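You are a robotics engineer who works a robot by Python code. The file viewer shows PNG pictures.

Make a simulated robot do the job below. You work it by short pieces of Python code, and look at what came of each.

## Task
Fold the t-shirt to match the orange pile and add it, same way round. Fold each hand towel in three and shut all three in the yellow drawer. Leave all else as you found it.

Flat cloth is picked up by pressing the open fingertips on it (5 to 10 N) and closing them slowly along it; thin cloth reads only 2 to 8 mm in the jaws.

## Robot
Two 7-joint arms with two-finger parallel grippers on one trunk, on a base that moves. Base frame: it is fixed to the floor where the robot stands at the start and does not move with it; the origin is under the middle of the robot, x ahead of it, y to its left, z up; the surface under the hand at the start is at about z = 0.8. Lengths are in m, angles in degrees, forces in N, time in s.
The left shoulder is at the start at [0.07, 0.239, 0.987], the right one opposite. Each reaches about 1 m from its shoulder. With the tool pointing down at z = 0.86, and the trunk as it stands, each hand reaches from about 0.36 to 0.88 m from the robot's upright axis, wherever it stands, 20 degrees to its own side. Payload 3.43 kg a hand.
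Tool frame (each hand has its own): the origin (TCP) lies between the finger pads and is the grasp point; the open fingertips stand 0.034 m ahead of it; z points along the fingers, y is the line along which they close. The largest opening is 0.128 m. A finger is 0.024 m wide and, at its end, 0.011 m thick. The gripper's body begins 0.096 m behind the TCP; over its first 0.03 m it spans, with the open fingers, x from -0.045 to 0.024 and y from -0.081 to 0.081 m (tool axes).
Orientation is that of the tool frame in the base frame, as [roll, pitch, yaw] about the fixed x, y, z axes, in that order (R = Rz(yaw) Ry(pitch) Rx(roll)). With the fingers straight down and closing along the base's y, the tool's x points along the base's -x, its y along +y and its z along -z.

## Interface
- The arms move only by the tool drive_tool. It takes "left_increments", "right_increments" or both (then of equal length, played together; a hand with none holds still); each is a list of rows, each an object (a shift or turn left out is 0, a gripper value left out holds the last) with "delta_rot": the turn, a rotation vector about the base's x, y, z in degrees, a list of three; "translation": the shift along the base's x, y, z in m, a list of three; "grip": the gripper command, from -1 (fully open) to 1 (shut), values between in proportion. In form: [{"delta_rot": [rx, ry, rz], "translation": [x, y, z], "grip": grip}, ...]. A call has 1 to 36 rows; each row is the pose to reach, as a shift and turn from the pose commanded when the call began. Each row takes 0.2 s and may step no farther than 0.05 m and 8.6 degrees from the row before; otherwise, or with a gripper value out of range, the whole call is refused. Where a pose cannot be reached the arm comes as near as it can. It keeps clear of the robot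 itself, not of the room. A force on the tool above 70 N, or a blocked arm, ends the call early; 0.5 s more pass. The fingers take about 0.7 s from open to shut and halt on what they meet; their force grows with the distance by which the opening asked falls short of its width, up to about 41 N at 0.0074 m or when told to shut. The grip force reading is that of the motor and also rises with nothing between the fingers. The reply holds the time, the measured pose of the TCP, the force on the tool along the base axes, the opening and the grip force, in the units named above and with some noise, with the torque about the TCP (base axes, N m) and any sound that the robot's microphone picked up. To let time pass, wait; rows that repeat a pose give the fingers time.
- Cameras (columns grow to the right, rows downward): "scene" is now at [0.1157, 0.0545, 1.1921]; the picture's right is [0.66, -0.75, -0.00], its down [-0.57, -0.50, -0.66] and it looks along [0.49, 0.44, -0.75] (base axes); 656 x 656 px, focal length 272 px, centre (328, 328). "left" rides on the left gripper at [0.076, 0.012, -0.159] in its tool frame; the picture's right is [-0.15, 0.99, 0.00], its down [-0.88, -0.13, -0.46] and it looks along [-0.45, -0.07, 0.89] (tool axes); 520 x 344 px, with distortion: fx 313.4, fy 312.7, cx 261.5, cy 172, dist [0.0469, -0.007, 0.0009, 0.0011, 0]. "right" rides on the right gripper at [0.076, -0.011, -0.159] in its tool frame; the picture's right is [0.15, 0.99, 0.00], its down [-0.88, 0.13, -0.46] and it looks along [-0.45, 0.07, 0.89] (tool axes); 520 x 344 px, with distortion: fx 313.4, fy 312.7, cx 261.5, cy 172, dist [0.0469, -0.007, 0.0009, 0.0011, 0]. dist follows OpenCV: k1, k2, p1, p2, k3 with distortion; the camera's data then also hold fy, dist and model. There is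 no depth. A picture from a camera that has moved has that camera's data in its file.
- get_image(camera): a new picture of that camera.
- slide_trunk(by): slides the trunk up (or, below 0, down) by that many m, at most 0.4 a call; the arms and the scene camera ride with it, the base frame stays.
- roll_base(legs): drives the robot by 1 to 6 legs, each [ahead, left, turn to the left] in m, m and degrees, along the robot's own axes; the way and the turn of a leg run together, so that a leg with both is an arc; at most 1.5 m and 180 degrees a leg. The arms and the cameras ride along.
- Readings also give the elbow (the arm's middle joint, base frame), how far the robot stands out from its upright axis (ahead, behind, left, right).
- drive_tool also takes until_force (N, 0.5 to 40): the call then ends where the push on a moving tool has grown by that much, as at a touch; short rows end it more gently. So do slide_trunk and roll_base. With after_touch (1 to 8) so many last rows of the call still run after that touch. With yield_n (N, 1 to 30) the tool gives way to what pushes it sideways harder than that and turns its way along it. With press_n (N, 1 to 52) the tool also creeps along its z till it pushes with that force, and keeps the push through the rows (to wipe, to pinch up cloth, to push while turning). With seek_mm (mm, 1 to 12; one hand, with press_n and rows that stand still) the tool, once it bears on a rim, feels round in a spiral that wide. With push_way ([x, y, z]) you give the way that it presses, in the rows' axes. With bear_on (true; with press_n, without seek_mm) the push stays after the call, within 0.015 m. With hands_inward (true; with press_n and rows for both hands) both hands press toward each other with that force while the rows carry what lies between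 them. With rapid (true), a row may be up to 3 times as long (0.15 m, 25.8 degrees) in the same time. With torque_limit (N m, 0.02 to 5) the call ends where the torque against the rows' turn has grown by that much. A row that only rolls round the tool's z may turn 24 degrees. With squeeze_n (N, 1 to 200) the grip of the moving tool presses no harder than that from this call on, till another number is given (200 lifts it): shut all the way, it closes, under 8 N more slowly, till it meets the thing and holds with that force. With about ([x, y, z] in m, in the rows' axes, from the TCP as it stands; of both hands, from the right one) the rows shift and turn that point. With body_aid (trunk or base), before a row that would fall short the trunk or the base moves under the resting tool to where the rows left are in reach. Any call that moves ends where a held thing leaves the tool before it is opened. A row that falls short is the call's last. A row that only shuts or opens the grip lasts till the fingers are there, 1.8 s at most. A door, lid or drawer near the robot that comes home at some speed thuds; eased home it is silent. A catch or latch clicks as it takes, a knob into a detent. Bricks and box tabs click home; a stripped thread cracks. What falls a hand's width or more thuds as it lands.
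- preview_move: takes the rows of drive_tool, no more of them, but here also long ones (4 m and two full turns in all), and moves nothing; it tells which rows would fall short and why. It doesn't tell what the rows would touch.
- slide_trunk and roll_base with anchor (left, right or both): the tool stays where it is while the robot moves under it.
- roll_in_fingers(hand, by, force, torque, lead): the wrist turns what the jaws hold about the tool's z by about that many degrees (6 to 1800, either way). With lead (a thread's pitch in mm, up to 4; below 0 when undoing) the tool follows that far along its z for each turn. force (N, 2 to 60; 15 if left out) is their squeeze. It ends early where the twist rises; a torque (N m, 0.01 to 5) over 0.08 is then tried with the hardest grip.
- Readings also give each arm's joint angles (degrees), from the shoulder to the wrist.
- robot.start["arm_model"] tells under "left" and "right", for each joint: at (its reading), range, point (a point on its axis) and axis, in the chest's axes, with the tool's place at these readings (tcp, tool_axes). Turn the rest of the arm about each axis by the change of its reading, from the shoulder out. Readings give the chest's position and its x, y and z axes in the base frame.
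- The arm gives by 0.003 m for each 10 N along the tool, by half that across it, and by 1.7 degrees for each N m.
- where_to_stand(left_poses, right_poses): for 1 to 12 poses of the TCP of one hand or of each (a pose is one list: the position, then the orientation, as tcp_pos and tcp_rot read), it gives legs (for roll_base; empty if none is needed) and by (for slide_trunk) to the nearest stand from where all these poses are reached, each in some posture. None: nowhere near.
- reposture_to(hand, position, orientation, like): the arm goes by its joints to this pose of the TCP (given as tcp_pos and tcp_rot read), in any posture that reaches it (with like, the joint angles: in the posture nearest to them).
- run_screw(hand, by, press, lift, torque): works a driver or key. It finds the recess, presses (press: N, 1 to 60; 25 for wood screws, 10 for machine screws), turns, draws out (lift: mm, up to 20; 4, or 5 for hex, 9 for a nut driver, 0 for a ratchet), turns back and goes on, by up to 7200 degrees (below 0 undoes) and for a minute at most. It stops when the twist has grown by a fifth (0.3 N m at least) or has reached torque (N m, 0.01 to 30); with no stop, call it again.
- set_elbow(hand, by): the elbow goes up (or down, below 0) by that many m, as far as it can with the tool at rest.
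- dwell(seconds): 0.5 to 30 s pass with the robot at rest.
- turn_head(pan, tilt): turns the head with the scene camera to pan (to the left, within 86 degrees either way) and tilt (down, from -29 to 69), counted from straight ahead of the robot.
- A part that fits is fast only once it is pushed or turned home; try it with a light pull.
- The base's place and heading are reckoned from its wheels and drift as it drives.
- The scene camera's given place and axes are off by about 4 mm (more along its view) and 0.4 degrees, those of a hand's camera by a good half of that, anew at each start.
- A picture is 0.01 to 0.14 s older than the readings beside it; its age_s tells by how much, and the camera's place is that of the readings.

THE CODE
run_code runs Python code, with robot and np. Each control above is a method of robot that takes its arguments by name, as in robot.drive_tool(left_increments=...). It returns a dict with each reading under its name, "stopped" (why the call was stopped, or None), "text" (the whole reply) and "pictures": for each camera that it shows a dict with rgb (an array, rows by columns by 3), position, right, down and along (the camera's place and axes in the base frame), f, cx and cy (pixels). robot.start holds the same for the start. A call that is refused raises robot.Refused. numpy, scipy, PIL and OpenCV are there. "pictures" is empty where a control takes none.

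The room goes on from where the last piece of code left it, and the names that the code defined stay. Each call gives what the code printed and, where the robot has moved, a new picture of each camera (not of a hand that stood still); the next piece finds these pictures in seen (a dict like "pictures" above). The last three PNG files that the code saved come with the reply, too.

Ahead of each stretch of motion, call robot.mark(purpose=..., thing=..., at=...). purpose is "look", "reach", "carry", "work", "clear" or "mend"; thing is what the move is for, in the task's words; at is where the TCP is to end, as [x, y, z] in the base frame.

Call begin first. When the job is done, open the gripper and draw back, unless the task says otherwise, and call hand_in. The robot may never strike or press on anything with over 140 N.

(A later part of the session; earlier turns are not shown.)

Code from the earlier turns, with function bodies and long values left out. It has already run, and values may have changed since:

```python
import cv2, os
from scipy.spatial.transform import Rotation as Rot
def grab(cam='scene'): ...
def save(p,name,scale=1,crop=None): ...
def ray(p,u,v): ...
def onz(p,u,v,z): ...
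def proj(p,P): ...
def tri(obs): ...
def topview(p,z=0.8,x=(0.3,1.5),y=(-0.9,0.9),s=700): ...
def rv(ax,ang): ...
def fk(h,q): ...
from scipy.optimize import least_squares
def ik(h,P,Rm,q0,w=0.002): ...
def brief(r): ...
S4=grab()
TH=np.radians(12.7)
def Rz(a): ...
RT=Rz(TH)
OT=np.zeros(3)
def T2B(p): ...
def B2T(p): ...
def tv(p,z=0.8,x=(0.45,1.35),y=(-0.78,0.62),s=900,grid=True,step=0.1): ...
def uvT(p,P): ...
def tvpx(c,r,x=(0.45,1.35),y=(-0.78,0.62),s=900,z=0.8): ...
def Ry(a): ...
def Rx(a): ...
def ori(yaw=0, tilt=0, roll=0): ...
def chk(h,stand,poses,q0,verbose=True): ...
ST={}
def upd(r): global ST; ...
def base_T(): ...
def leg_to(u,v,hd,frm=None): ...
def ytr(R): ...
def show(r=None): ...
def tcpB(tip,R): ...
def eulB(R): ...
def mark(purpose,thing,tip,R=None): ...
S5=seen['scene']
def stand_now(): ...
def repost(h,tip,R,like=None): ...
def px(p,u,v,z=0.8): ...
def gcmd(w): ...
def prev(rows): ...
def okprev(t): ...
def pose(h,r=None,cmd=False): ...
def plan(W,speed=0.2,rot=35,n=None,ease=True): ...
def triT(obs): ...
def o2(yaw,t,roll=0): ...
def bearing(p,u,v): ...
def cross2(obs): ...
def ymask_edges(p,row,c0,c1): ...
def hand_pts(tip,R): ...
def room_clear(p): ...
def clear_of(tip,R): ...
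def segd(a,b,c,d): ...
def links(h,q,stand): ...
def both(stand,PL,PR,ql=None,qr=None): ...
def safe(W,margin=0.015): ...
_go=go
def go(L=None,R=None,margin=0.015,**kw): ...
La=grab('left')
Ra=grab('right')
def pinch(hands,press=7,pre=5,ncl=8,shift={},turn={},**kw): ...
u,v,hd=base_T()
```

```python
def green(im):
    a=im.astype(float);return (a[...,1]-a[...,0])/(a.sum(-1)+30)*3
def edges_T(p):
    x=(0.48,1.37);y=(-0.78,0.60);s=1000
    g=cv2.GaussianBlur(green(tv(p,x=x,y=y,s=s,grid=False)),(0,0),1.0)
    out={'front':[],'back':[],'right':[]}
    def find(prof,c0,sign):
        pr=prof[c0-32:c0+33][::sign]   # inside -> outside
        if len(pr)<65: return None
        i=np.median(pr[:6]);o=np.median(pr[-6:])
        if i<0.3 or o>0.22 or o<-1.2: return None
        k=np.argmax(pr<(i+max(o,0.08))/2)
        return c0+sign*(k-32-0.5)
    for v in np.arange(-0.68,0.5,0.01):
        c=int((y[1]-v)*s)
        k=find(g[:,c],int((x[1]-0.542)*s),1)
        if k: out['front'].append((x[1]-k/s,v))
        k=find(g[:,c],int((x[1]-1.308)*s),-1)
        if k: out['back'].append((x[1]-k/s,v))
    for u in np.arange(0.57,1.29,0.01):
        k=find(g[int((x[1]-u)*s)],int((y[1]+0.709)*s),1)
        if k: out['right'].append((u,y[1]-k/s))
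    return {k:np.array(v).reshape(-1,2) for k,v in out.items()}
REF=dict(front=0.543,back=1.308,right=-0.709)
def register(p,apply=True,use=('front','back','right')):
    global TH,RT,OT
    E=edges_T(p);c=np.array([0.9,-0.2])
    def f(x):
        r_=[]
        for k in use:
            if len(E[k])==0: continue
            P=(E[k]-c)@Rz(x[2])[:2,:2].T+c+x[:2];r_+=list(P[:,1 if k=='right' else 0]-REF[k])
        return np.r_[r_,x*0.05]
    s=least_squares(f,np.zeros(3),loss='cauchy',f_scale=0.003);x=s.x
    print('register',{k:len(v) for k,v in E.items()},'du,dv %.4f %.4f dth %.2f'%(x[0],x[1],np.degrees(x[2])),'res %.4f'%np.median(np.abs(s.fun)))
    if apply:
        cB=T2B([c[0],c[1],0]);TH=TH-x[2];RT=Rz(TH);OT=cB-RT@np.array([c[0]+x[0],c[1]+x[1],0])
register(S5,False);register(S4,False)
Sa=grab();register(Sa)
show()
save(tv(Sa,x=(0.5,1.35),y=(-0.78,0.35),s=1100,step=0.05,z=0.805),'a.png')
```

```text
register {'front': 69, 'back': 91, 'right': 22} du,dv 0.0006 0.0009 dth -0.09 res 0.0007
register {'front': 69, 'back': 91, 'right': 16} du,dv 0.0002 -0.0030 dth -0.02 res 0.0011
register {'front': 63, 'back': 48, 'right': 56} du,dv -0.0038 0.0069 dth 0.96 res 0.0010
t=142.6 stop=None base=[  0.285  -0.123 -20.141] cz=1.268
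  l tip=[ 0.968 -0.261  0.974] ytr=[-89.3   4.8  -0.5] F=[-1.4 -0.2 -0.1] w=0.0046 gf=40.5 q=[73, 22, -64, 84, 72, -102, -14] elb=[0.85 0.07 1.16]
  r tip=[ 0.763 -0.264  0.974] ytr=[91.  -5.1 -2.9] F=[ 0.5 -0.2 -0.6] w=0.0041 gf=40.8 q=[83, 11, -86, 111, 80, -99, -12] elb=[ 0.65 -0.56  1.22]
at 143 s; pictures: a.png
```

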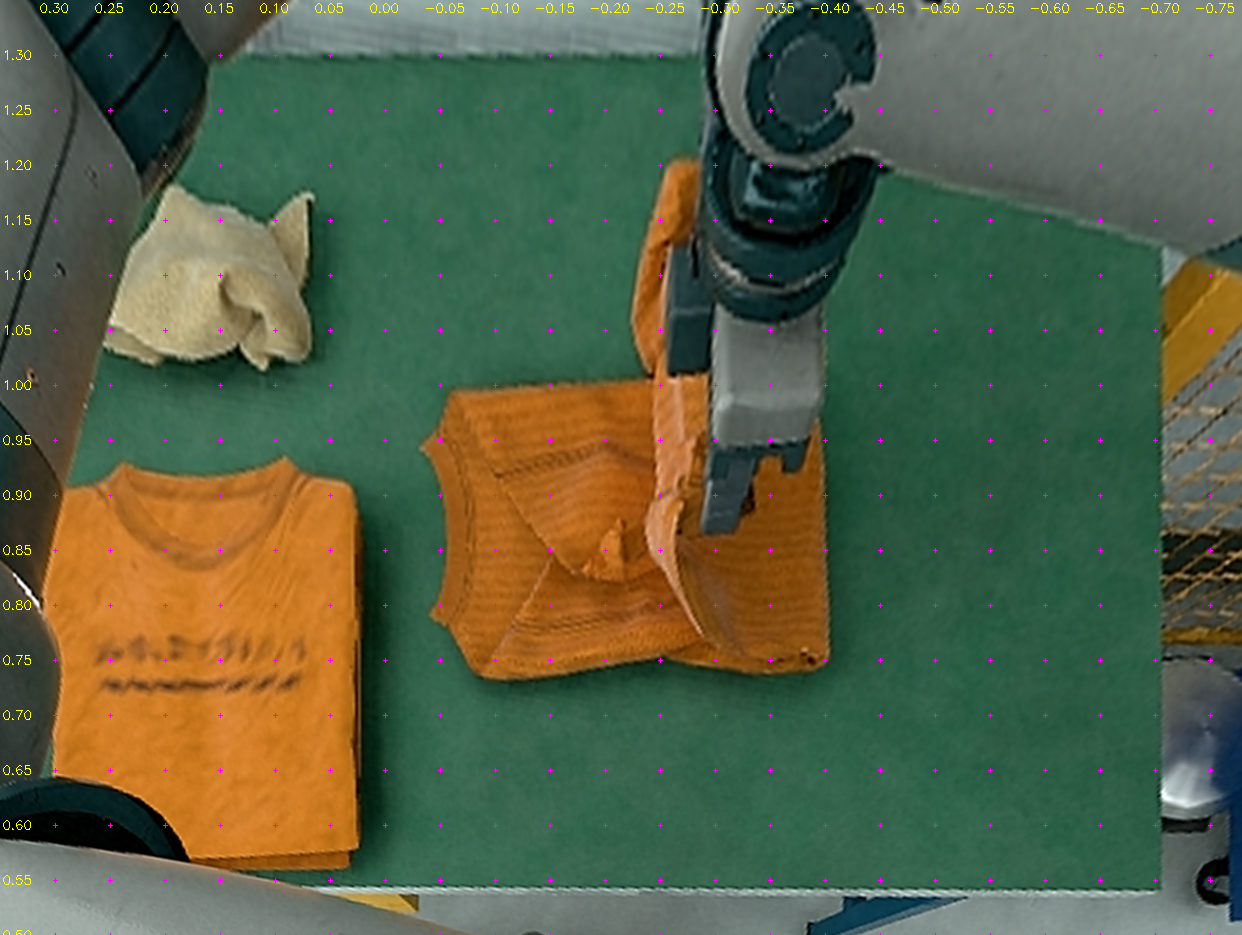

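```python
mark('work','t-shirt',[0.966,-0.14,0.838])
go(L=[([0.967,-0.20,0.935],o2(-89,0,-16)),([0.966,-0.155,0.875],o2(-89,0,-30)),([0.966,-0.14,0.838],o2(-89,0,-38))],
   R=[([0.763,-0.203,0.935],o2(91,3,-16)),([0.762,-0.158,0.875],o2(91,3,-30)),([0.762,-0.143,0.838],o2(91,3,-38))],speed=0.1,rot=25)
Sa=grab()
save(tv(Sa,x=(0.6,1.15),y=(-0.55,0.15),s=1600,step=0.05,z=0.815),'a.png')
```

```text
Traceback (most recent call last):
  File "code43", line 3, in <module>
    go(L=[([0.967,-0.20,0.935],o2(-89,0,-16)),([0.966,-0.155,0.875],o2(-89,0,-30)),([0.966,-0.14,0.838],o2(-89,0,-38))],
    ~~^^^^^^^^^^^^^^^^^^^^^^^^^^^^^^^^^^^^^^^^^^^^^^^^^^^^^^^^^^^^^^^^^^^^^^^^^^^^^^^^^^^^^^^^^^^^^^^^^^^^^^^^^^^^^^^^^^
  File "code39", line 17, in go
    return _go(L=L,R=R,**kw)
  File "code14", line 12, in go
    if 'every row is in reach' not in t: raise RuntimeError(t)
                                         ^^^^^^^^^^^^^^^^^^^^^
RuntimeError: right hand would fall short: row 11 (row 11: the arm would meet the robot's body; short by 0.016 m and 3.0 degrees; no clear posture reaches the last pose from here; it does with the base 0.071 m ahead and 0.071 to the left; it does with the tool turned by [8.0, 11.0, -6.0] degrees about the base axes; with body_aid the robot looks for a place from which the rows are in reach)
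at 143 s; pictures: scene
```

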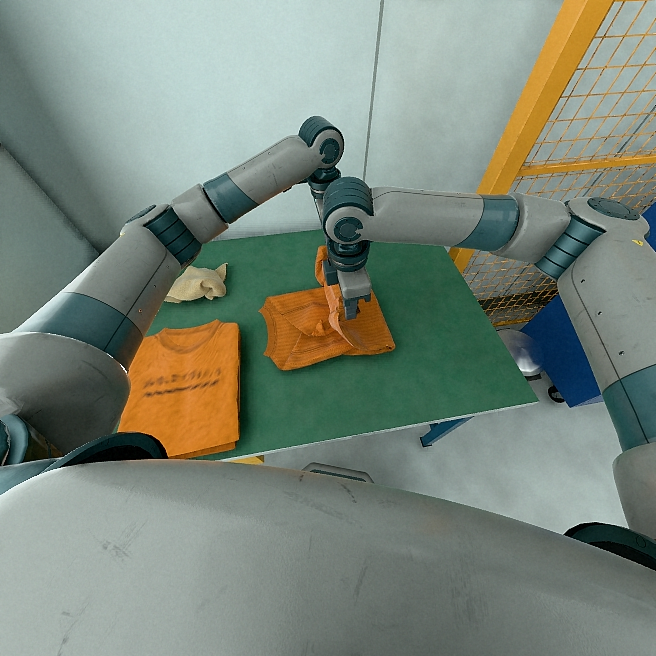

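```python
go(L=[([0.967,-0.20,0.935],o2(-89,0,-16)),([0.966,-0.155,0.875],o2(-89,0,-30)),([0.966,-0.14,0.838],o2(-89,0,-38))],
   R=[([0.763,-0.203,0.935],o2(91,3,-13)),([0.762,-0.158,0.875],o2(91,3,-21)),([0.762,-0.143,0.838],o2(91,2,-26))],speed=0.1,rot=25)
Sa=grab()
save(tv(Sa,x=(0.6,1.15),y=(-0.55,0.15),s=1600,step=0.05,z=0.815),'a.png')
```

```text
t=146.1 stop=None base=[  0.285  -0.123 -20.141] cz=1.267
  l tip=[ 0.966 -0.141  0.839] ytr=[-89.3  38.   -0.6] F=[-1.4  0.6  0.2] w=0.0046 gf=40.6 q=[41, 47, -48, 94, 83, -64, -40] elb=[0.74 0.28 1.05]
  r tip=[ 0.762 -0.143  0.838] ytr=[ 91.8 -25.9  -1.3] F=[ 0.4 -0.5  0.4] w=0.0041 gf=40.8 q=[77, -18, -106, 83, 74, -102, -7] elb=[ 0.69 -0.35  1.17]
at 147 s; pictures: scene, right, left, a.png
```

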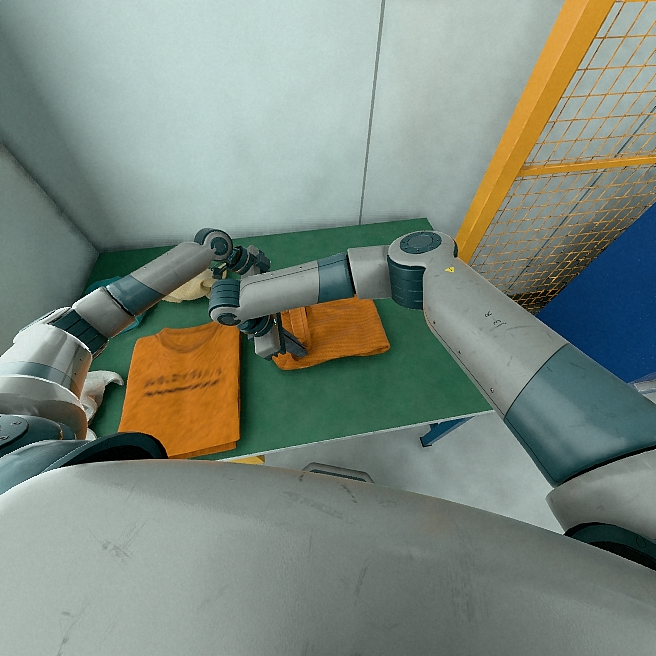

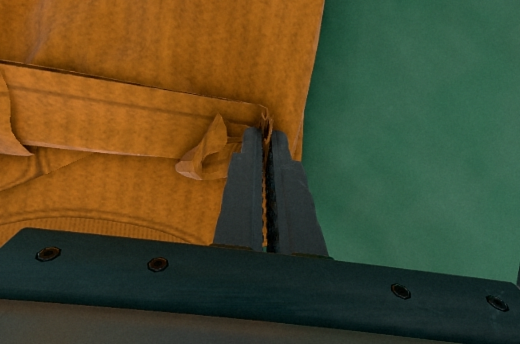

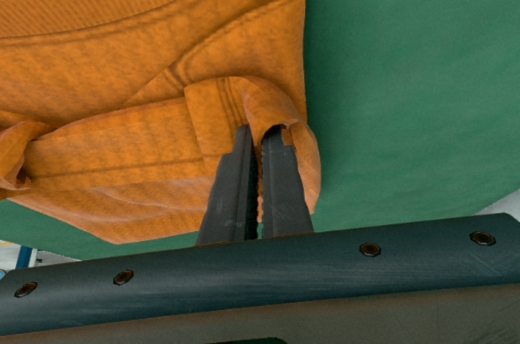

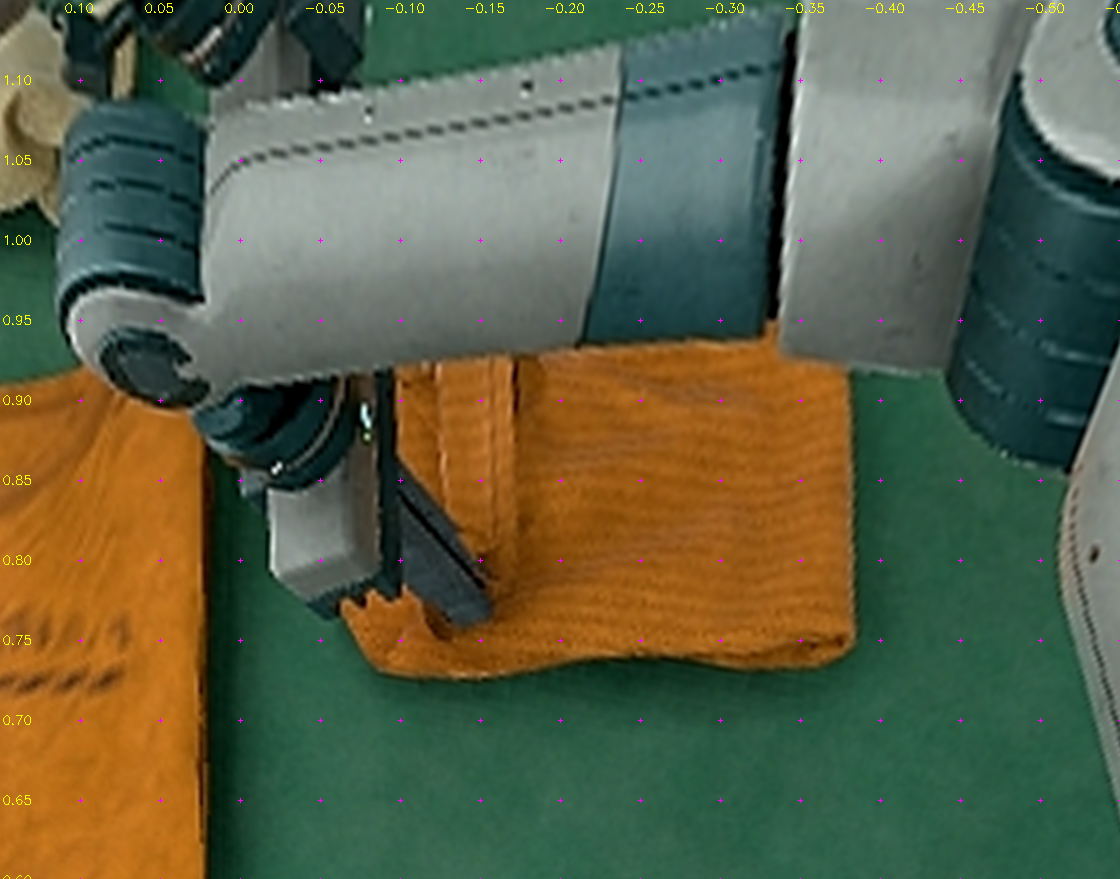

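```python
mark('clear','t-shirt',[0.96,-0.2,0.93])
go(L=[([0.966,-0.137,0.835],o2(-89,0,-42),0.035),([0.966,-0.105,0.865],o2(-89,0,-36)),([0.96,-0.13,0.92],o2(-80,0,-15)),([0.95,-0.25,0.94],o2(-55,5,0))],
   R=[([0.762,-0.143,0.834],o2(91,2,-26),0.035),([0.762,-0.128,0.868],o2(91,2,-20)),([0.76,-0.19,0.92],o2(82,2,-8)),([0.76,-0.38,0.94],o2(55,5,0))],speed=0.16,rot=35)
Sa=grab()
save(tv(Sa,x=(0.6,1.15),y=(-0.55,0.15),s=1600,step=0.05,z=0.815),'a.png')
```

```text
t=152.5 stop=None base=[  0.285  -0.123 -20.141] cz=1.268
  l tip=[ 0.95  -0.251  0.94 ] ytr=[-55.    2.9   4.1] F=[0.  0.1 0.7] w=0.0345 gf=0.0 q=[71, 23, -69, 90, 67, -102, 26] elb=[0.85 0.07 1.15]
  r tip=[ 0.76  -0.382  0.94 ] ytr=[54.9  2.7 -4.1] F=[-0.7 -0.2 -0.5] w=0.0342 gf=0.0 q=[80, 29, -86, 116, 76, -91, 11] elb=[ 0.57 -0.67  1.2 ]
at 152 s; pictures: scene, right, left, a.png
```

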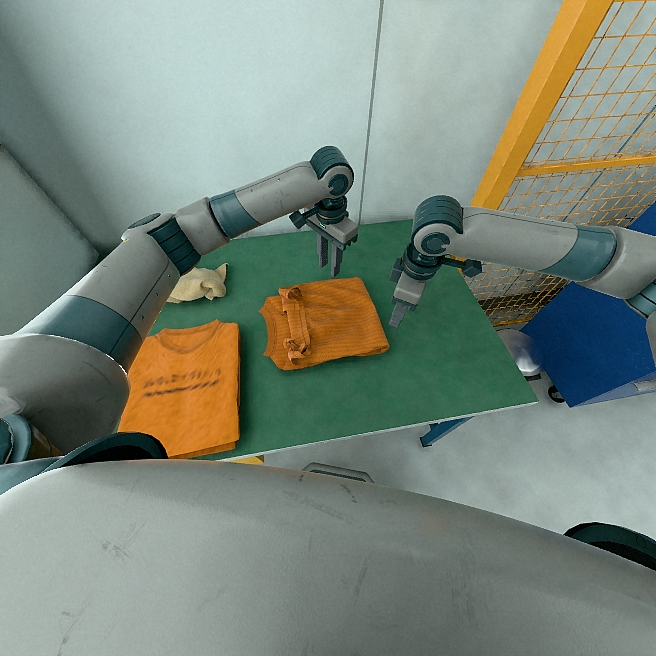

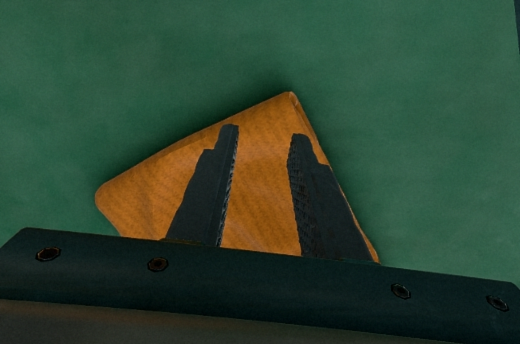

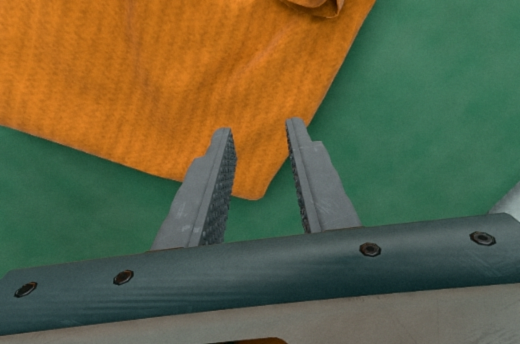

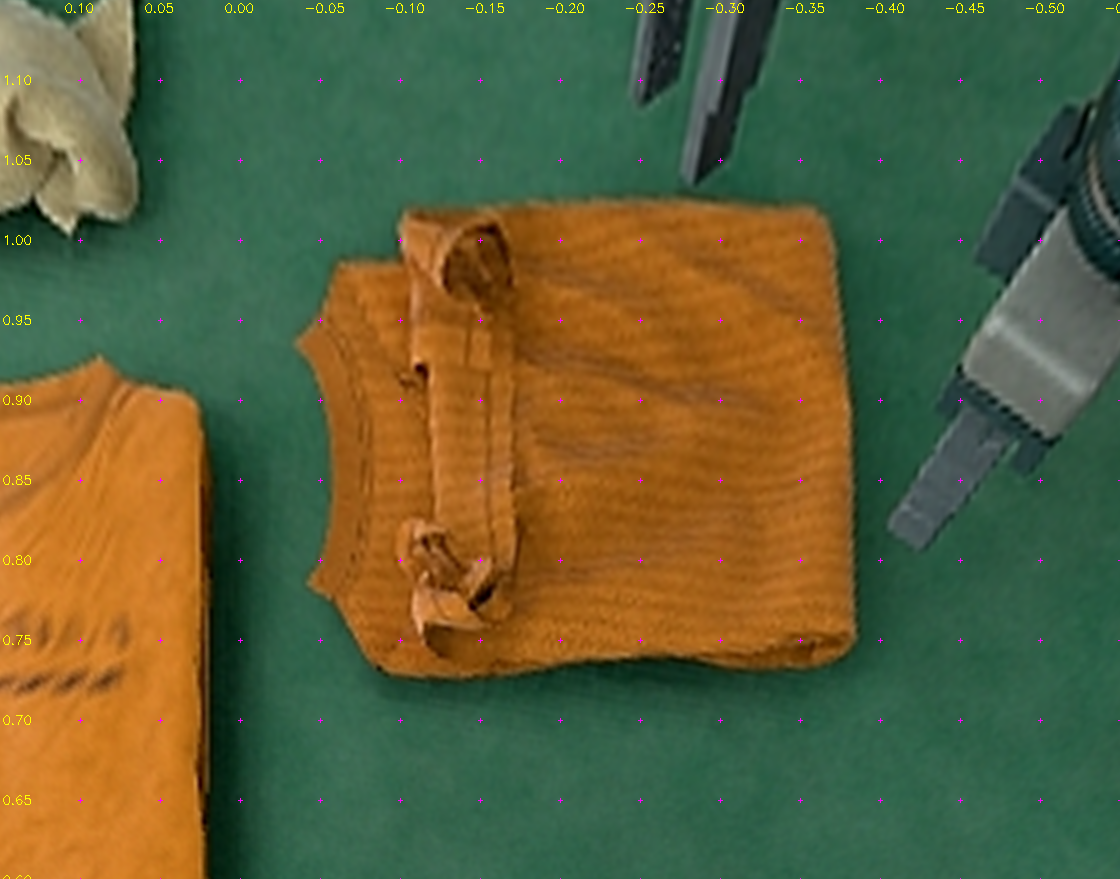

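```python
La=seen['left'];Ra=seen['right']
save(Sa,'a.png',8,(250,265,400,380))
save(La,'b.png',2.5);save(Ra,'c.png',2.5)
```

```text
at 152 s; pictures: a.png, b.png, c.png
```

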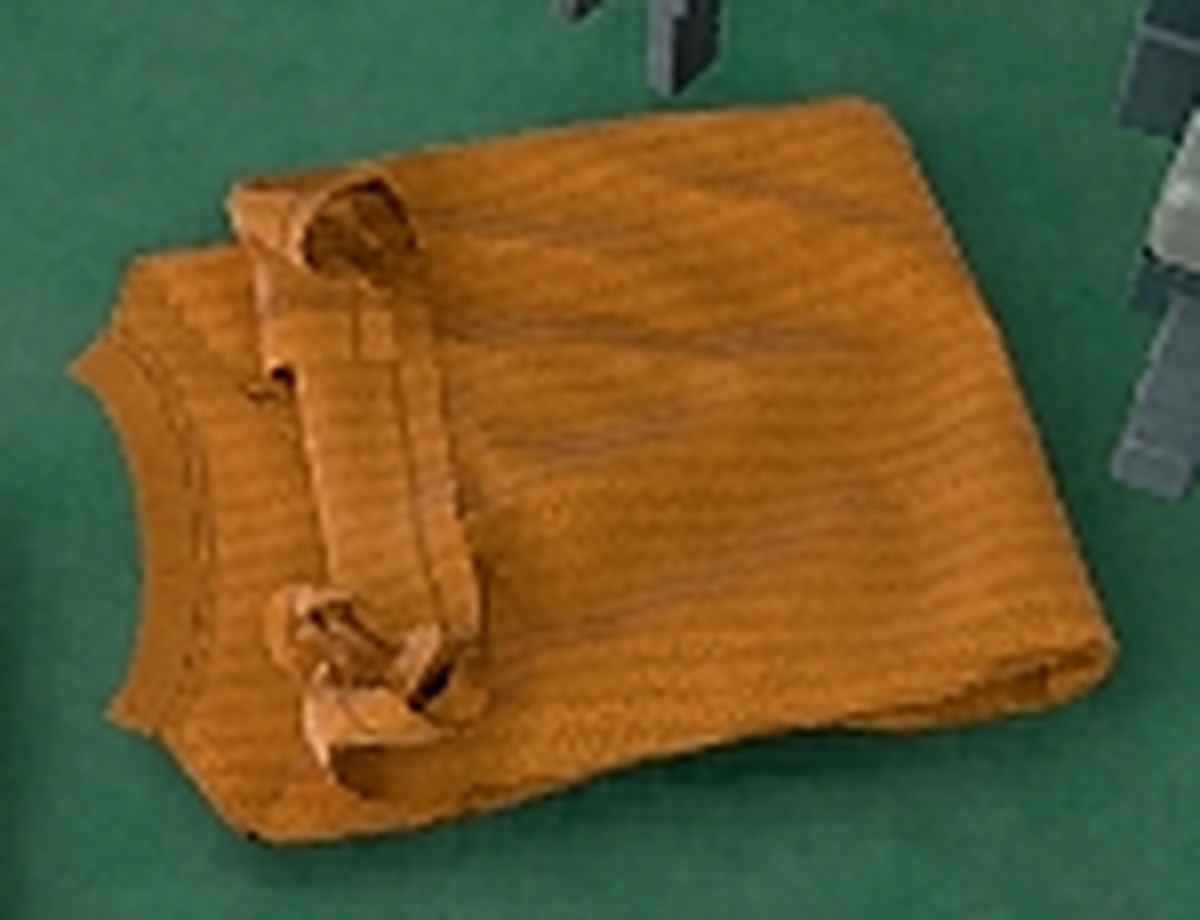

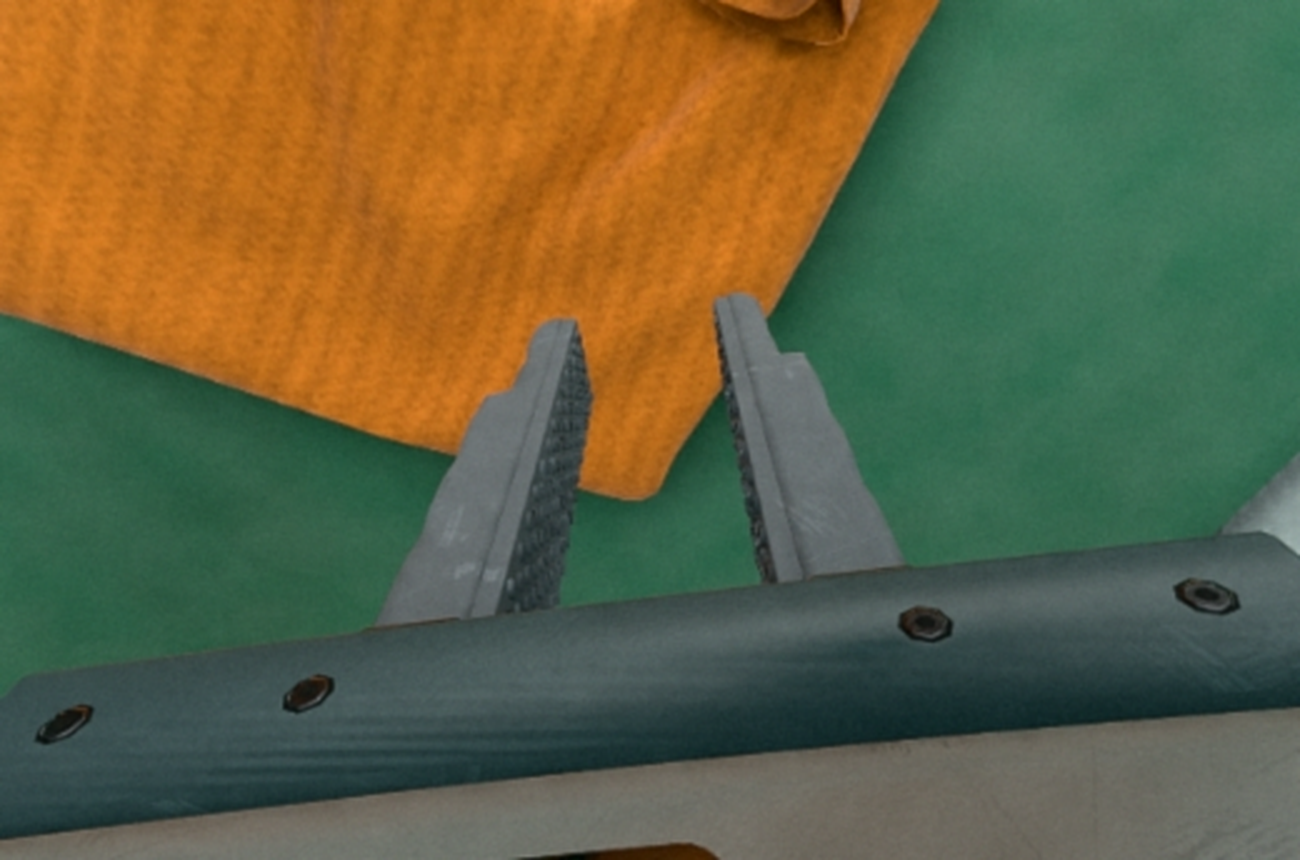

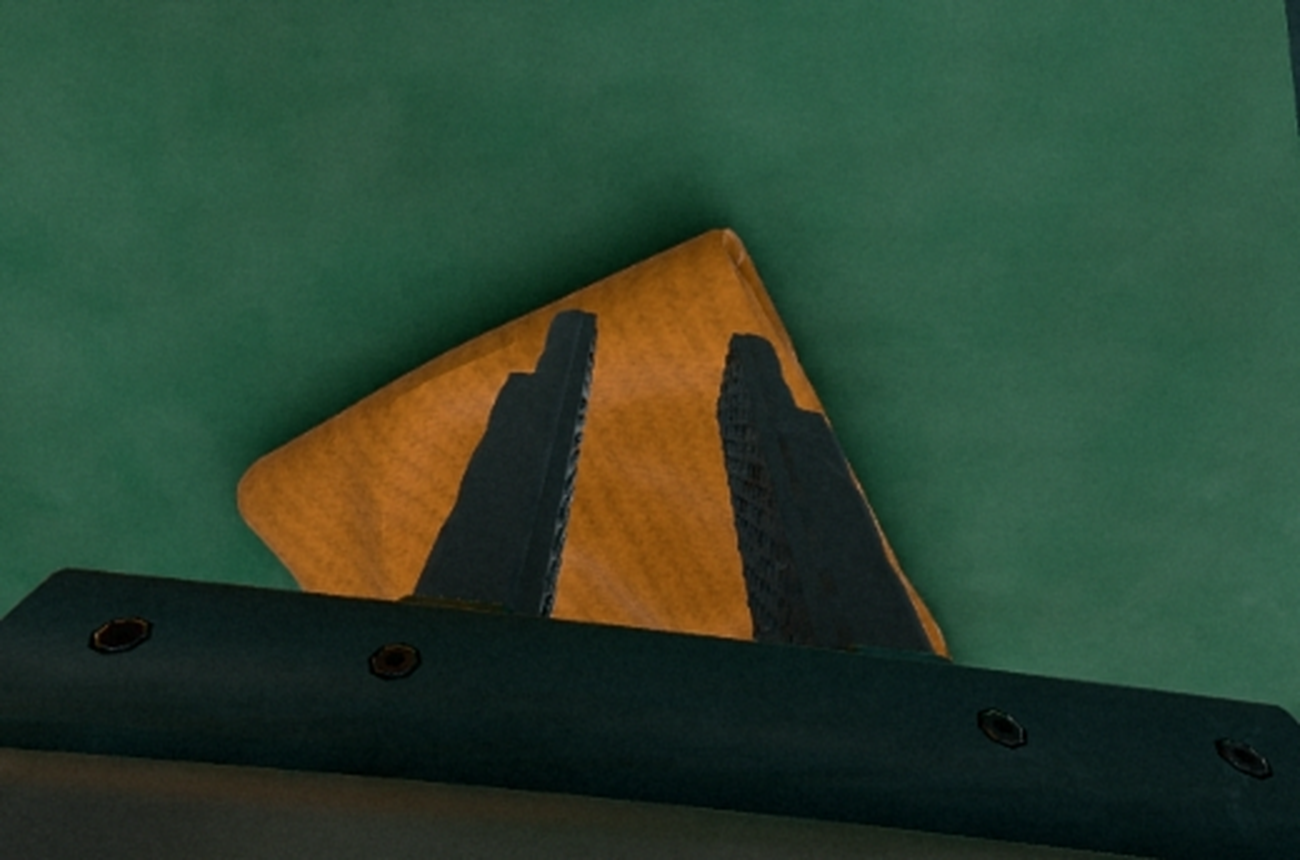

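```python
def sc(x,y,k,x0=0,y0=0): return (x0+x/k-.5,y0+y/k-.5)
print('far corner',triT([(Sa,*sc(875,104,8,250,265)),(La,*sc(650,496,2.5)),(Ra,*sc(240,500,2.5))]))
print('near corner',triT([(Sa,*sc(1113,650,8,250,265)),(Ra,*sc(728,229,2.5))]))
print('far lump',triT([(Sa,*sc(388,175,8,250,265)),(La,*sc(842,42,2.5))]))
print('far lump2',triT([(Sa,*sc(420,255,8,250,265)),(La,*sc(745,28,2.5))]))
for z in (0.82,0.83,0.84): print(z,px(Sa,*sc(455,480,8,250,265),z),px(Sa,*sc(318,500,8,250,265),z))
print(px(Sa,*sc(70,372,8,250,265),0.803),px(Sa,*sc(108,715,8,250,265),0.803))
```

```text
far corner (array([ 1.0101, -0.3592,  0.8228]), [array([-0.8, -0.4]), array([-1. ,  0.6]), array([ 0.2, -1.3])])
near corner (array([ 0.7409, -0.3783,  0.8309]), [array([0.4, 0.4]), array([-0.8,  1.5])])
far lump (array([ 0.9784, -0.1611,  0.8514]), [array([-0.6, -0. ]), array([-1.5,  1.9])])
far lump2 (array([ 0.9515, -0.1696,  0.8344]), [array([-0.2,  0. ]), array([-0.4,  0.7])])
0.82 [ 0.8571 -0.1701  0.82  ] [ 0.857  -0.1209  0.82  ]
0.83 [ 0.8501 -0.1698  0.83  ] [ 0.8501 -0.1214  0.83  ]
0.84 [ 0.8432 -0.1696  0.84  ] [ 0.8432 -0.1219  0.84  ]
[ 0.9441 -0.0327  0.803 ] [ 0.7927 -0.0404  0.803 ]
at 152 s; pictures: none, as the robot has not moved
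```

```python
mark('work','t-shirt',[0.87,-0.345,0.815])
go(L=[([0.90,-0.22,0.90],o2(-78,0,-10),0.10),([0.865,-0.205,0.855],o2(-90,0,-16),0.128)],
   R=[([0.83,-0.37,0.89],o2(76,0,10),0.10),([0.872,-0.35,0.835],o2(88,0,16),0.128)],speed=0.14)
r=upd(robot.drive_tool(right_increments=[{'translation':[0,0,0]}]*9,press_n=6,push_way=[0,0,-1],bear_on=True));show()
mark('work','t-shirt',[0.865,-0.06,0.815])
go(L=[([0.865,-0.197,0.824],None),([0.865,-0.13,0.82],None),([0.865,-0.055,0.816],None),([0.865,-0.035,0.86],None)],speed=0.08)
Sa=grab();save(Sa,'a.png',8,(250,265,400,380))
```

```text
t=154.6 stop=None base=[  0.285  -0.123 -20.141] cz=1.268
  l tip=[ 0.864 -0.204  0.855] ytr=[-89.7  16.   -0.2] F=[-0.3  0.2  0.4] w=0.1276 gf=0.0 q=[56, 39, -68, 110, 67, -82, -5] elb=[0.8  0.2  1.08]
  r tip=[ 0.872 -0.349  0.835] ytr=[87.8 16.1  0.4] F=[-0.5 -0.9  0. ] w=0.1279 gf=0.1 q=[70, 21, -85, 82, 84, -75, -49] elb=[ 0.59 -0.62  1.13]
t=156.6 stop=None base=[  0.285  -0.123 -20.141] cz=1.268
  l tip=[ 0.865 -0.204  0.855] ytr=[-89.7  16.   -0.3] F=[-0.  -0.1  0.5] w=0.1276 gf=0.0 q=[56, 39, -68, 110, 67, -82, -5] elb=[0.8  0.2  1.08]
  r tip=[ 0.872 -0.349  0.817] ytr=[87.8 16.1  0.4] F=[-0.2 -0.6  2.9] w=0.1279 gf=0.2 q=[69, 20, -85, 80, 83, -74, -50] elb=[ 0.59 -0.61  1.12]
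t=161.9 stop=None base=[  0.285  -0.123 -20.141] cz=1.268
  l tip=[ 0.865 -0.036  0.86 ] ytr=[-89.7  16.   -0.3] F=[-0.4  0.2 -0.1] w=0.1276 gf=0.0 q=[51, 61, -65, 119, 74, -74, -17] elb=[0.74 0.35 1.13]
  r tip=[ 0.872 -0.349  0.812] ytr=[87.8 16.   0.7] F=[-0.9 -1.9  5.9] w=0.1279 gf=0.1 q=[69, 20, -85, 80, 83, -74, -50] elb=[ 0.59 -0.61  1.12]
at 163 s; pictures: scene, right, left, a.png
```

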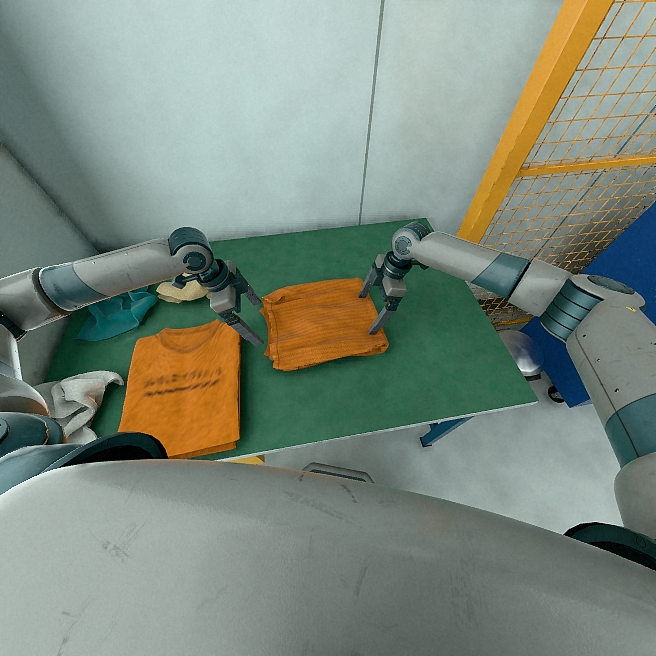

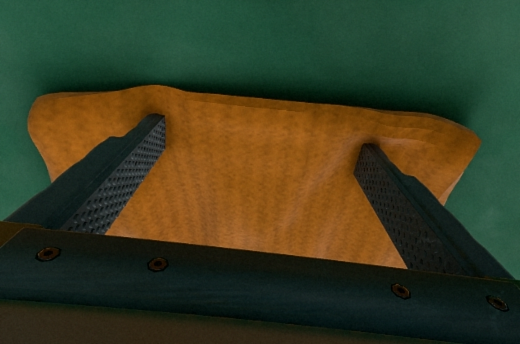

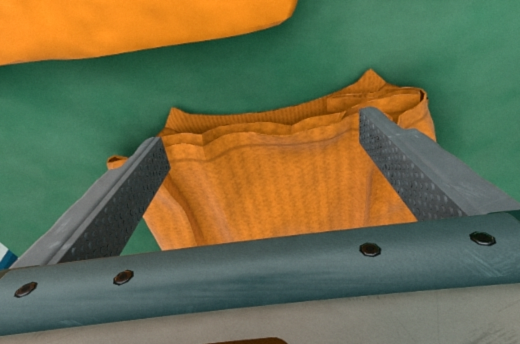

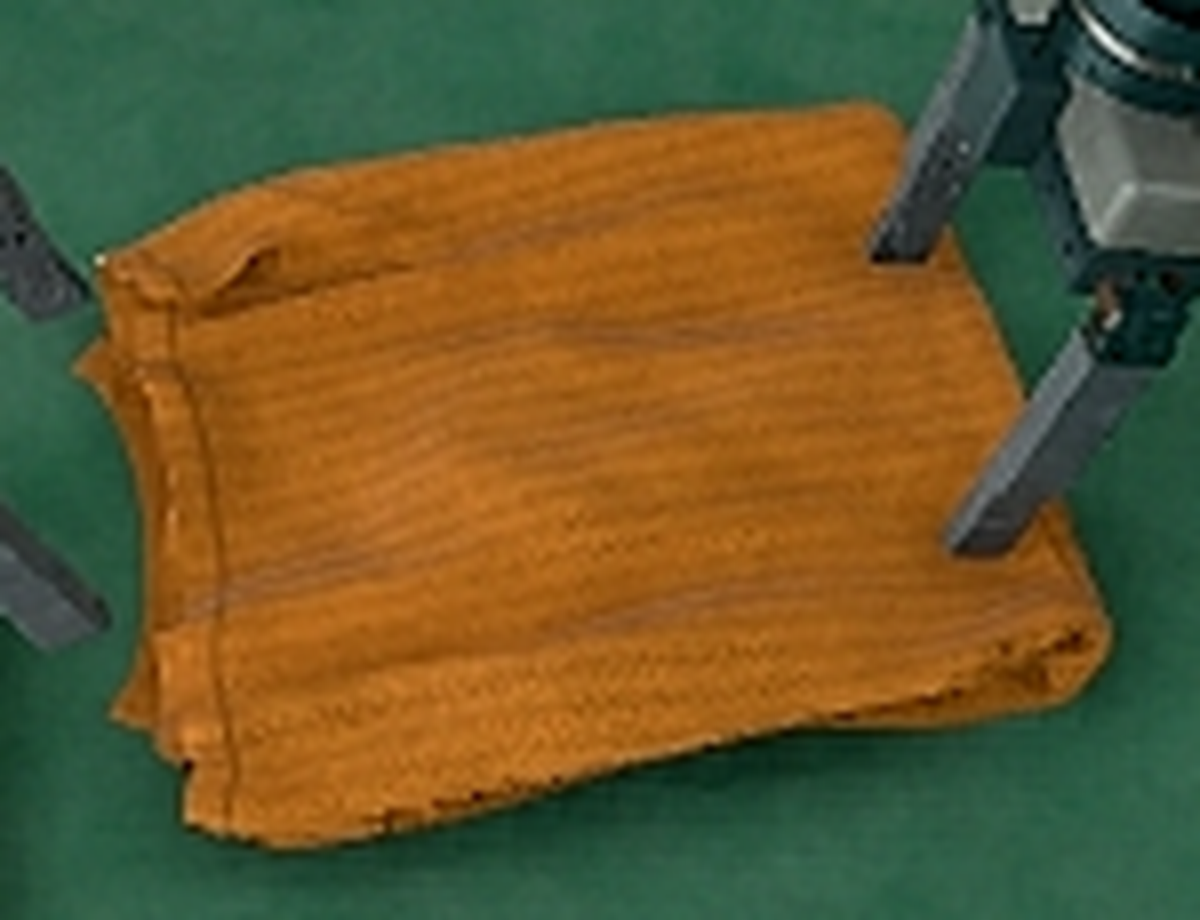

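```python
save(tv(Sa,x=(0.5,1.15),y=(-0.45,0.4),s=1400,step=0.05,z=0.82),'a.png')
def pair(C,phi,lam,half=0.0925):
    Q=Rz(np.radians(phi));d=Q@np.array([half,0,0]);C=np.array(C,float);Rl=Q@Rx(-np.radians(lam))
    return (C+d,Rl@ori(-180)),(C-d,Rl@ori(0))
def pairs(lst,**k):
    a=[pair(*x,**k) for x in lst];return [x[0] for x in a],[x[1] for x in a]
st=stand_now()
q=both(st,*pairs([([0.876,-0.365,0.87],2,-6),([0.876,-0.365,0.81],2,-6),([0.876,-0.31,0.93],2,0),([0.875,-0.22,1.02],2,10)]),[60,20,-68,70,67,-90,-100],[70,25,-85,100,80,-85,50])
st2=st[:3]+(1.455,)
q=both(st2,*pairs([([0.875,-0.22,1.208],2,10),([0.87,-0.22,1.22],25,20),([0.87,-0.24,1.22],50,30)]),*q)
for fs in [(0.10,-0.14,20,1.455),(0.14,-0.12,25,1.455)]:
  print(fs)
  for q3 in (-55,-80):
    qq=[np.array(a) for a in q];qq[0][2]=q3;qq[1][2]=q3
    both(fs,*pairs([([0.87,0.163,1.22],90,30),([0.86,0.163,1.13],90,35),([0.72,0.163,0.97],90,48),([0.60,0.163,0.855],90,55)]),*qq)
```

```text
L [  73    0  -74   48   64  -96 -112] e0.000 | R [ 72  26 -85 102  77 -85  53] e0.000 | self 0.055 room 0.177 table
 L [  69   -3  -75   41   62  -90 -115] e0.000 | R [ 67  26 -88  98  73 -81  50] e0.000 | self 0.050 room 0.117 table
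 L [  73   13  -69   70   68 -100 -106] e0.000 | R [ 78  18 -85 104  79 -94  63] e0.000 | self 0.063 room 0.237 back wall
 L [  73   30  -60   90   77 -101 -104] e0.000 | R [  87    1  -85   99   86 -105   75] e0.000 | self 0.065 room 0.239 back wall
 L [  73   30  -60   90   77 -101 -104] e0.000 | R [  88    1  -85   99   86 -105   75] e0.000 | self 0.065 room 0.239 back wall
 L [ 66  39 -53 106  73 -96 -78] e0.000 | R [  92    2  -89  105   81 -107   56] e0.000 | self 0.075 room 0.266 left wall
 L [ 59  40 -49 123  56 -98 -46] e0.000 | R [  95   10  -96  116   68 -101   35] e0.000 | self 0.075 room 0.246 left wall
(0.1, -0.14, 20, 1.455)
 L [ 74  18 -57  68  54 -81 -70] e0.000 | R [ 86  13 -83  77  55 -91  -8] e0.000 | self 0.075 room 0.117 left wall
 L [ 64  21 -58  74  47 -70 -66] e0.000 | R [ 78  13 -88  81  44 -86  -1] e0.000 | self 0.075 room 0.105 left wall
 L [ 33  34 -53  98  20 -51 -54] e0.000 | R [  62    8 -102   92   16  -95   24] e0.000 | self 0.075 room 0.074 left wall
 L [  7  35 -42  98  -1 -30 -50] e0.000 | R [  47   -1 -114   82    2 -101   36] e0.000 | self 0.075 room 0.100 table
 L [ 78  20 -67  68  60 -76 -66] e0.000 | R [ 91  13 -92  77  61 -86  -5] e0.000 | self 0.075 room 0.104 left wall
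 L [ 69  24 -68  74  52 -65 -62] e0.000 | R [ 84  13 -97  81  50 -81   4] e0.000 | self 0.075 room 0.090 left wall
 L [ 38  37 -62  98  19 -49 -46] e0.000 | R [  67    7 -110   92   22  -93   31] e0.000 | self 0.075 room 0.054 left wall
 L [ 11  38 -49  98  -7 -30 -39] e0.000 | R [  51   -3 -120   82    9 -100   42] e0.000 | self 0.075 room 0.095 left wall
(0.14, -0.12, 25, 1.455)
 L [ 73  15 -58  75  53 -83 -65] e0.000 | R [ 85  23 -82  93  55 -97   1] e0.000 | self 0.075 room 0.093 left wall
 L [ 63  18 -60  80  45 -73 -63] e0.000 | R [ 77  23 -88  96  44 -93   8] e0.000 | self 0.075 room 0.083 left wall
 L [ 33  32 -58 102  17 -53 -52] e0.000 | R [  60   14 -104  103   15 -103   30] e0.000 | self 0.075 room 0.061 left wall
 L [  8  35 -48 101  -5 -31 -48] e0.000 | R [  45    3 -115   90    1 -109   41] e0.000 | self 0.075 room 0.100 table
 L [ 77  17 -67  75  59 -78 -62] e0.000 | R [ 91  24 -92  93  61 -91   5] e0.000 | self 0.075 room 0.079 left wall
 L [ 68  20 -69  80  50 -68 -58] e0.000 | R [ 84  23 -98  96  49 -88  13] e0.000 | self 0.075 room 0.067 left wall
 L [ 38  34 -66 102  17 -52 -44] e0.000 | R [  66   12 -111  103   21 -101   37] e0.000 | self 0.075 room 0.040 left wall
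 L [ 12  37 -55 101 -10 -32 -37] e0.000 | R [  50    0 -121   90    9 -108   48] e0.000 | self 0.075 room 0.083 left wall
at 163 s; pictures: a.png
```

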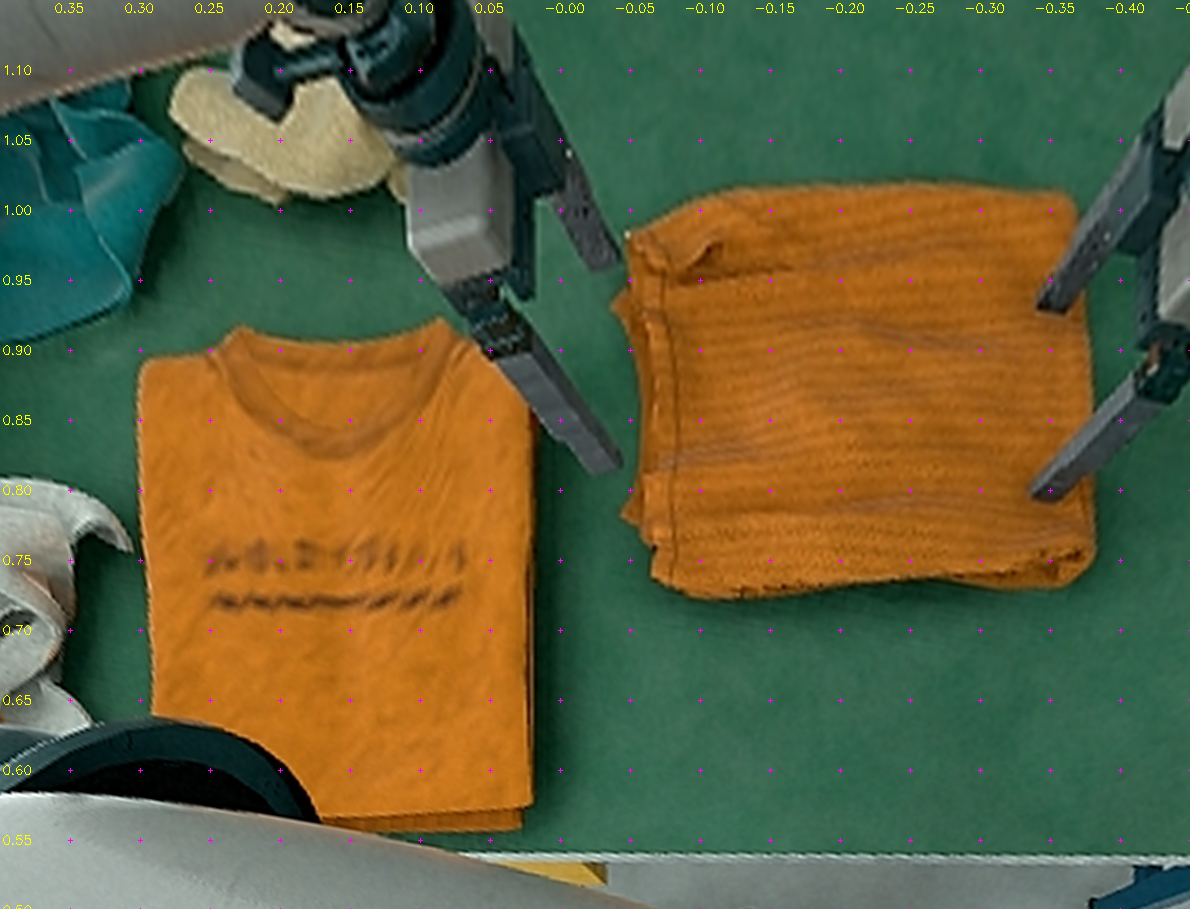

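```python
mark('reach','t-shirt',[0.876,-0.357,0.812])
(lp,lR),(rp,rR)=pair([0.876,-0.357,0.87],3,-6)
go(L=[([0.89,-0.08,0.90],o2(-105,0,-10),0.11),([0.955,-0.24,0.905],o2(-145,0,0),0.07),(lp,lR,0.054)],
   R=[([0.868,-0.352,0.865],o2(86,0,14),0.128),([0.80,-0.365,0.885],o2(40,0,10),0.07),(rp,rR,0.054)],speed=0.18,rot=38)
La=grab('left');Ra=grab('right')
save(tv(La,z=0.818,x=(0.85,1.08),y=(-0.45,-0.25),s=3000,step=0.02),'a.png')
save(tv(Ra,z=0.818,x=(0.68,0.9),y=(-0.45,-0.25),s=3000,step=0.02),'b.png')
```

```text
t=168.1 stop=None base=[  0.285  -0.123 -20.141] cz=1.268
  l tip=[ 0.969 -0.352  0.87 ] ytr=[-177.1   -0.    -5.9] F=[-0.3 -1.2  0.1] w=0.0536 gf=0.0 q=[76, 4, -83, 54, 73, -92, -106] elb=[ 0.82 -0.07  1.17]
  r tip=[ 0.784 -0.362  0.869] ytr=[3.1 0.2 5.9] F=[-0.5 -0.5 -0.2] w=0.0531 gf=0.1 q=[71, 26, -84, 104, 76, -86, 54] elb=[ 0.57 -0.65  1.14]
at 168 s; pictures: scene, right, left, a.png, b.png
```

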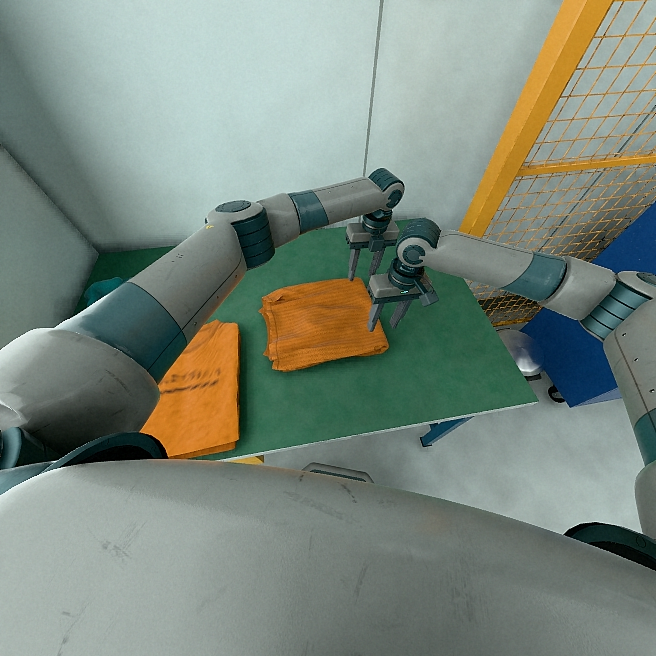

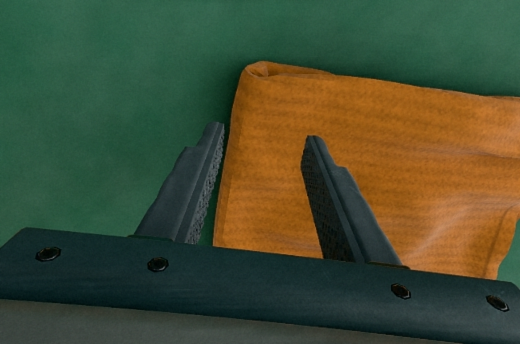

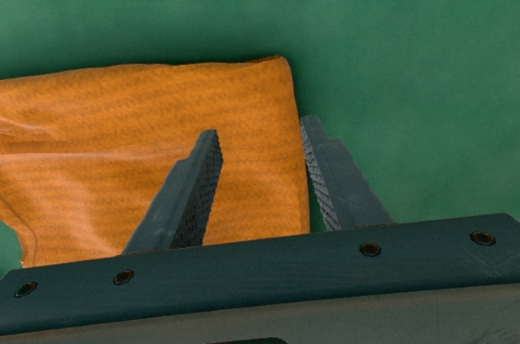

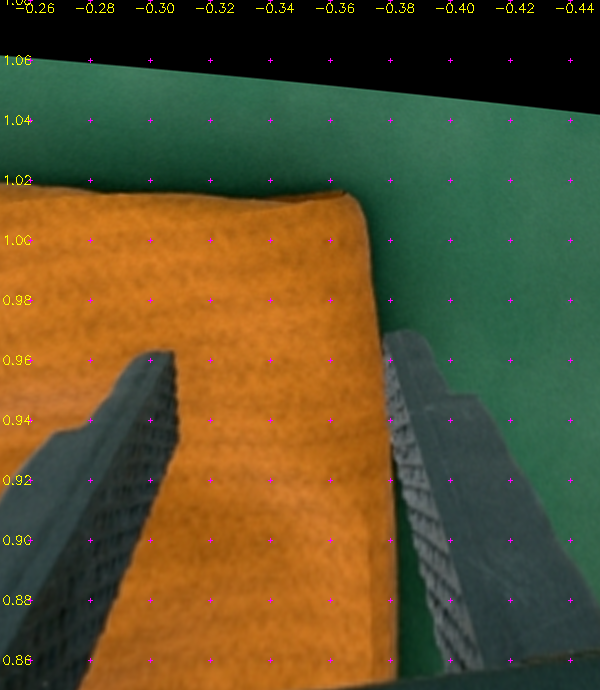

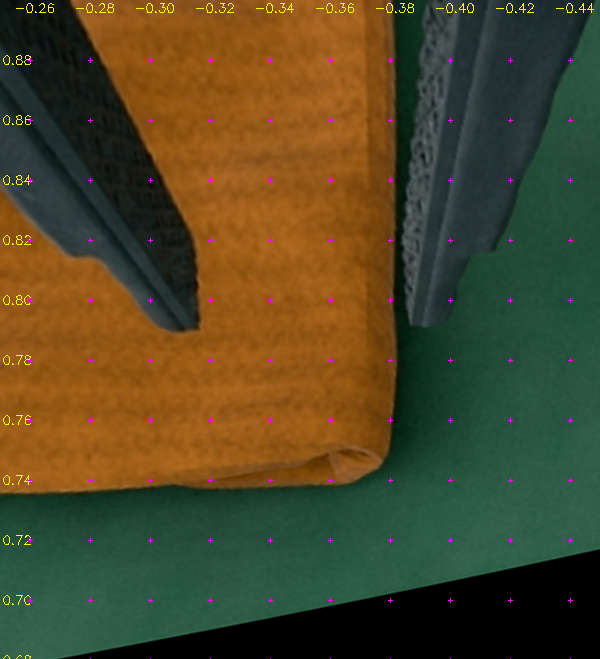

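```python
(lp,lR),(rp,rR)=pair([0.8765,-0.3595,0.815],1.5,-6)
go(L=[(lp,lR,0.054)],R=[(rp,rR,0.054)],speed=0.06,quiet=True)
pinch(['left','right'],press=6,pre=5,ncl=9,shift={'left':[0,0.017,0],'right':[0,0.017,0]})
```

```text
t=173.3 stop=None base=[  0.285  -0.123 -20.141] cz=1.268
  l tip=[ 0.967 -0.342  0.81 ] ytr=[-178.5    0.3   -5.6] F=[-2.8 -3.2  5.3] w=0.0067 gf=16.5 q=[71, 4, -84, 52, 70, -88, -110] elb=[ 0.82 -0.07  1.14]
  r tip=[ 0.784 -0.347  0.809] ytr=[1.8 0.  5.5] F=[-0.4 -5.5  5.6] w=0.0081 gf=24.0 q=[66, 24, -86, 100, 70, -83, 54] elb=[ 0.57 -0.63  1.1 ]
at 174 s; pictures: scene, right, left
```

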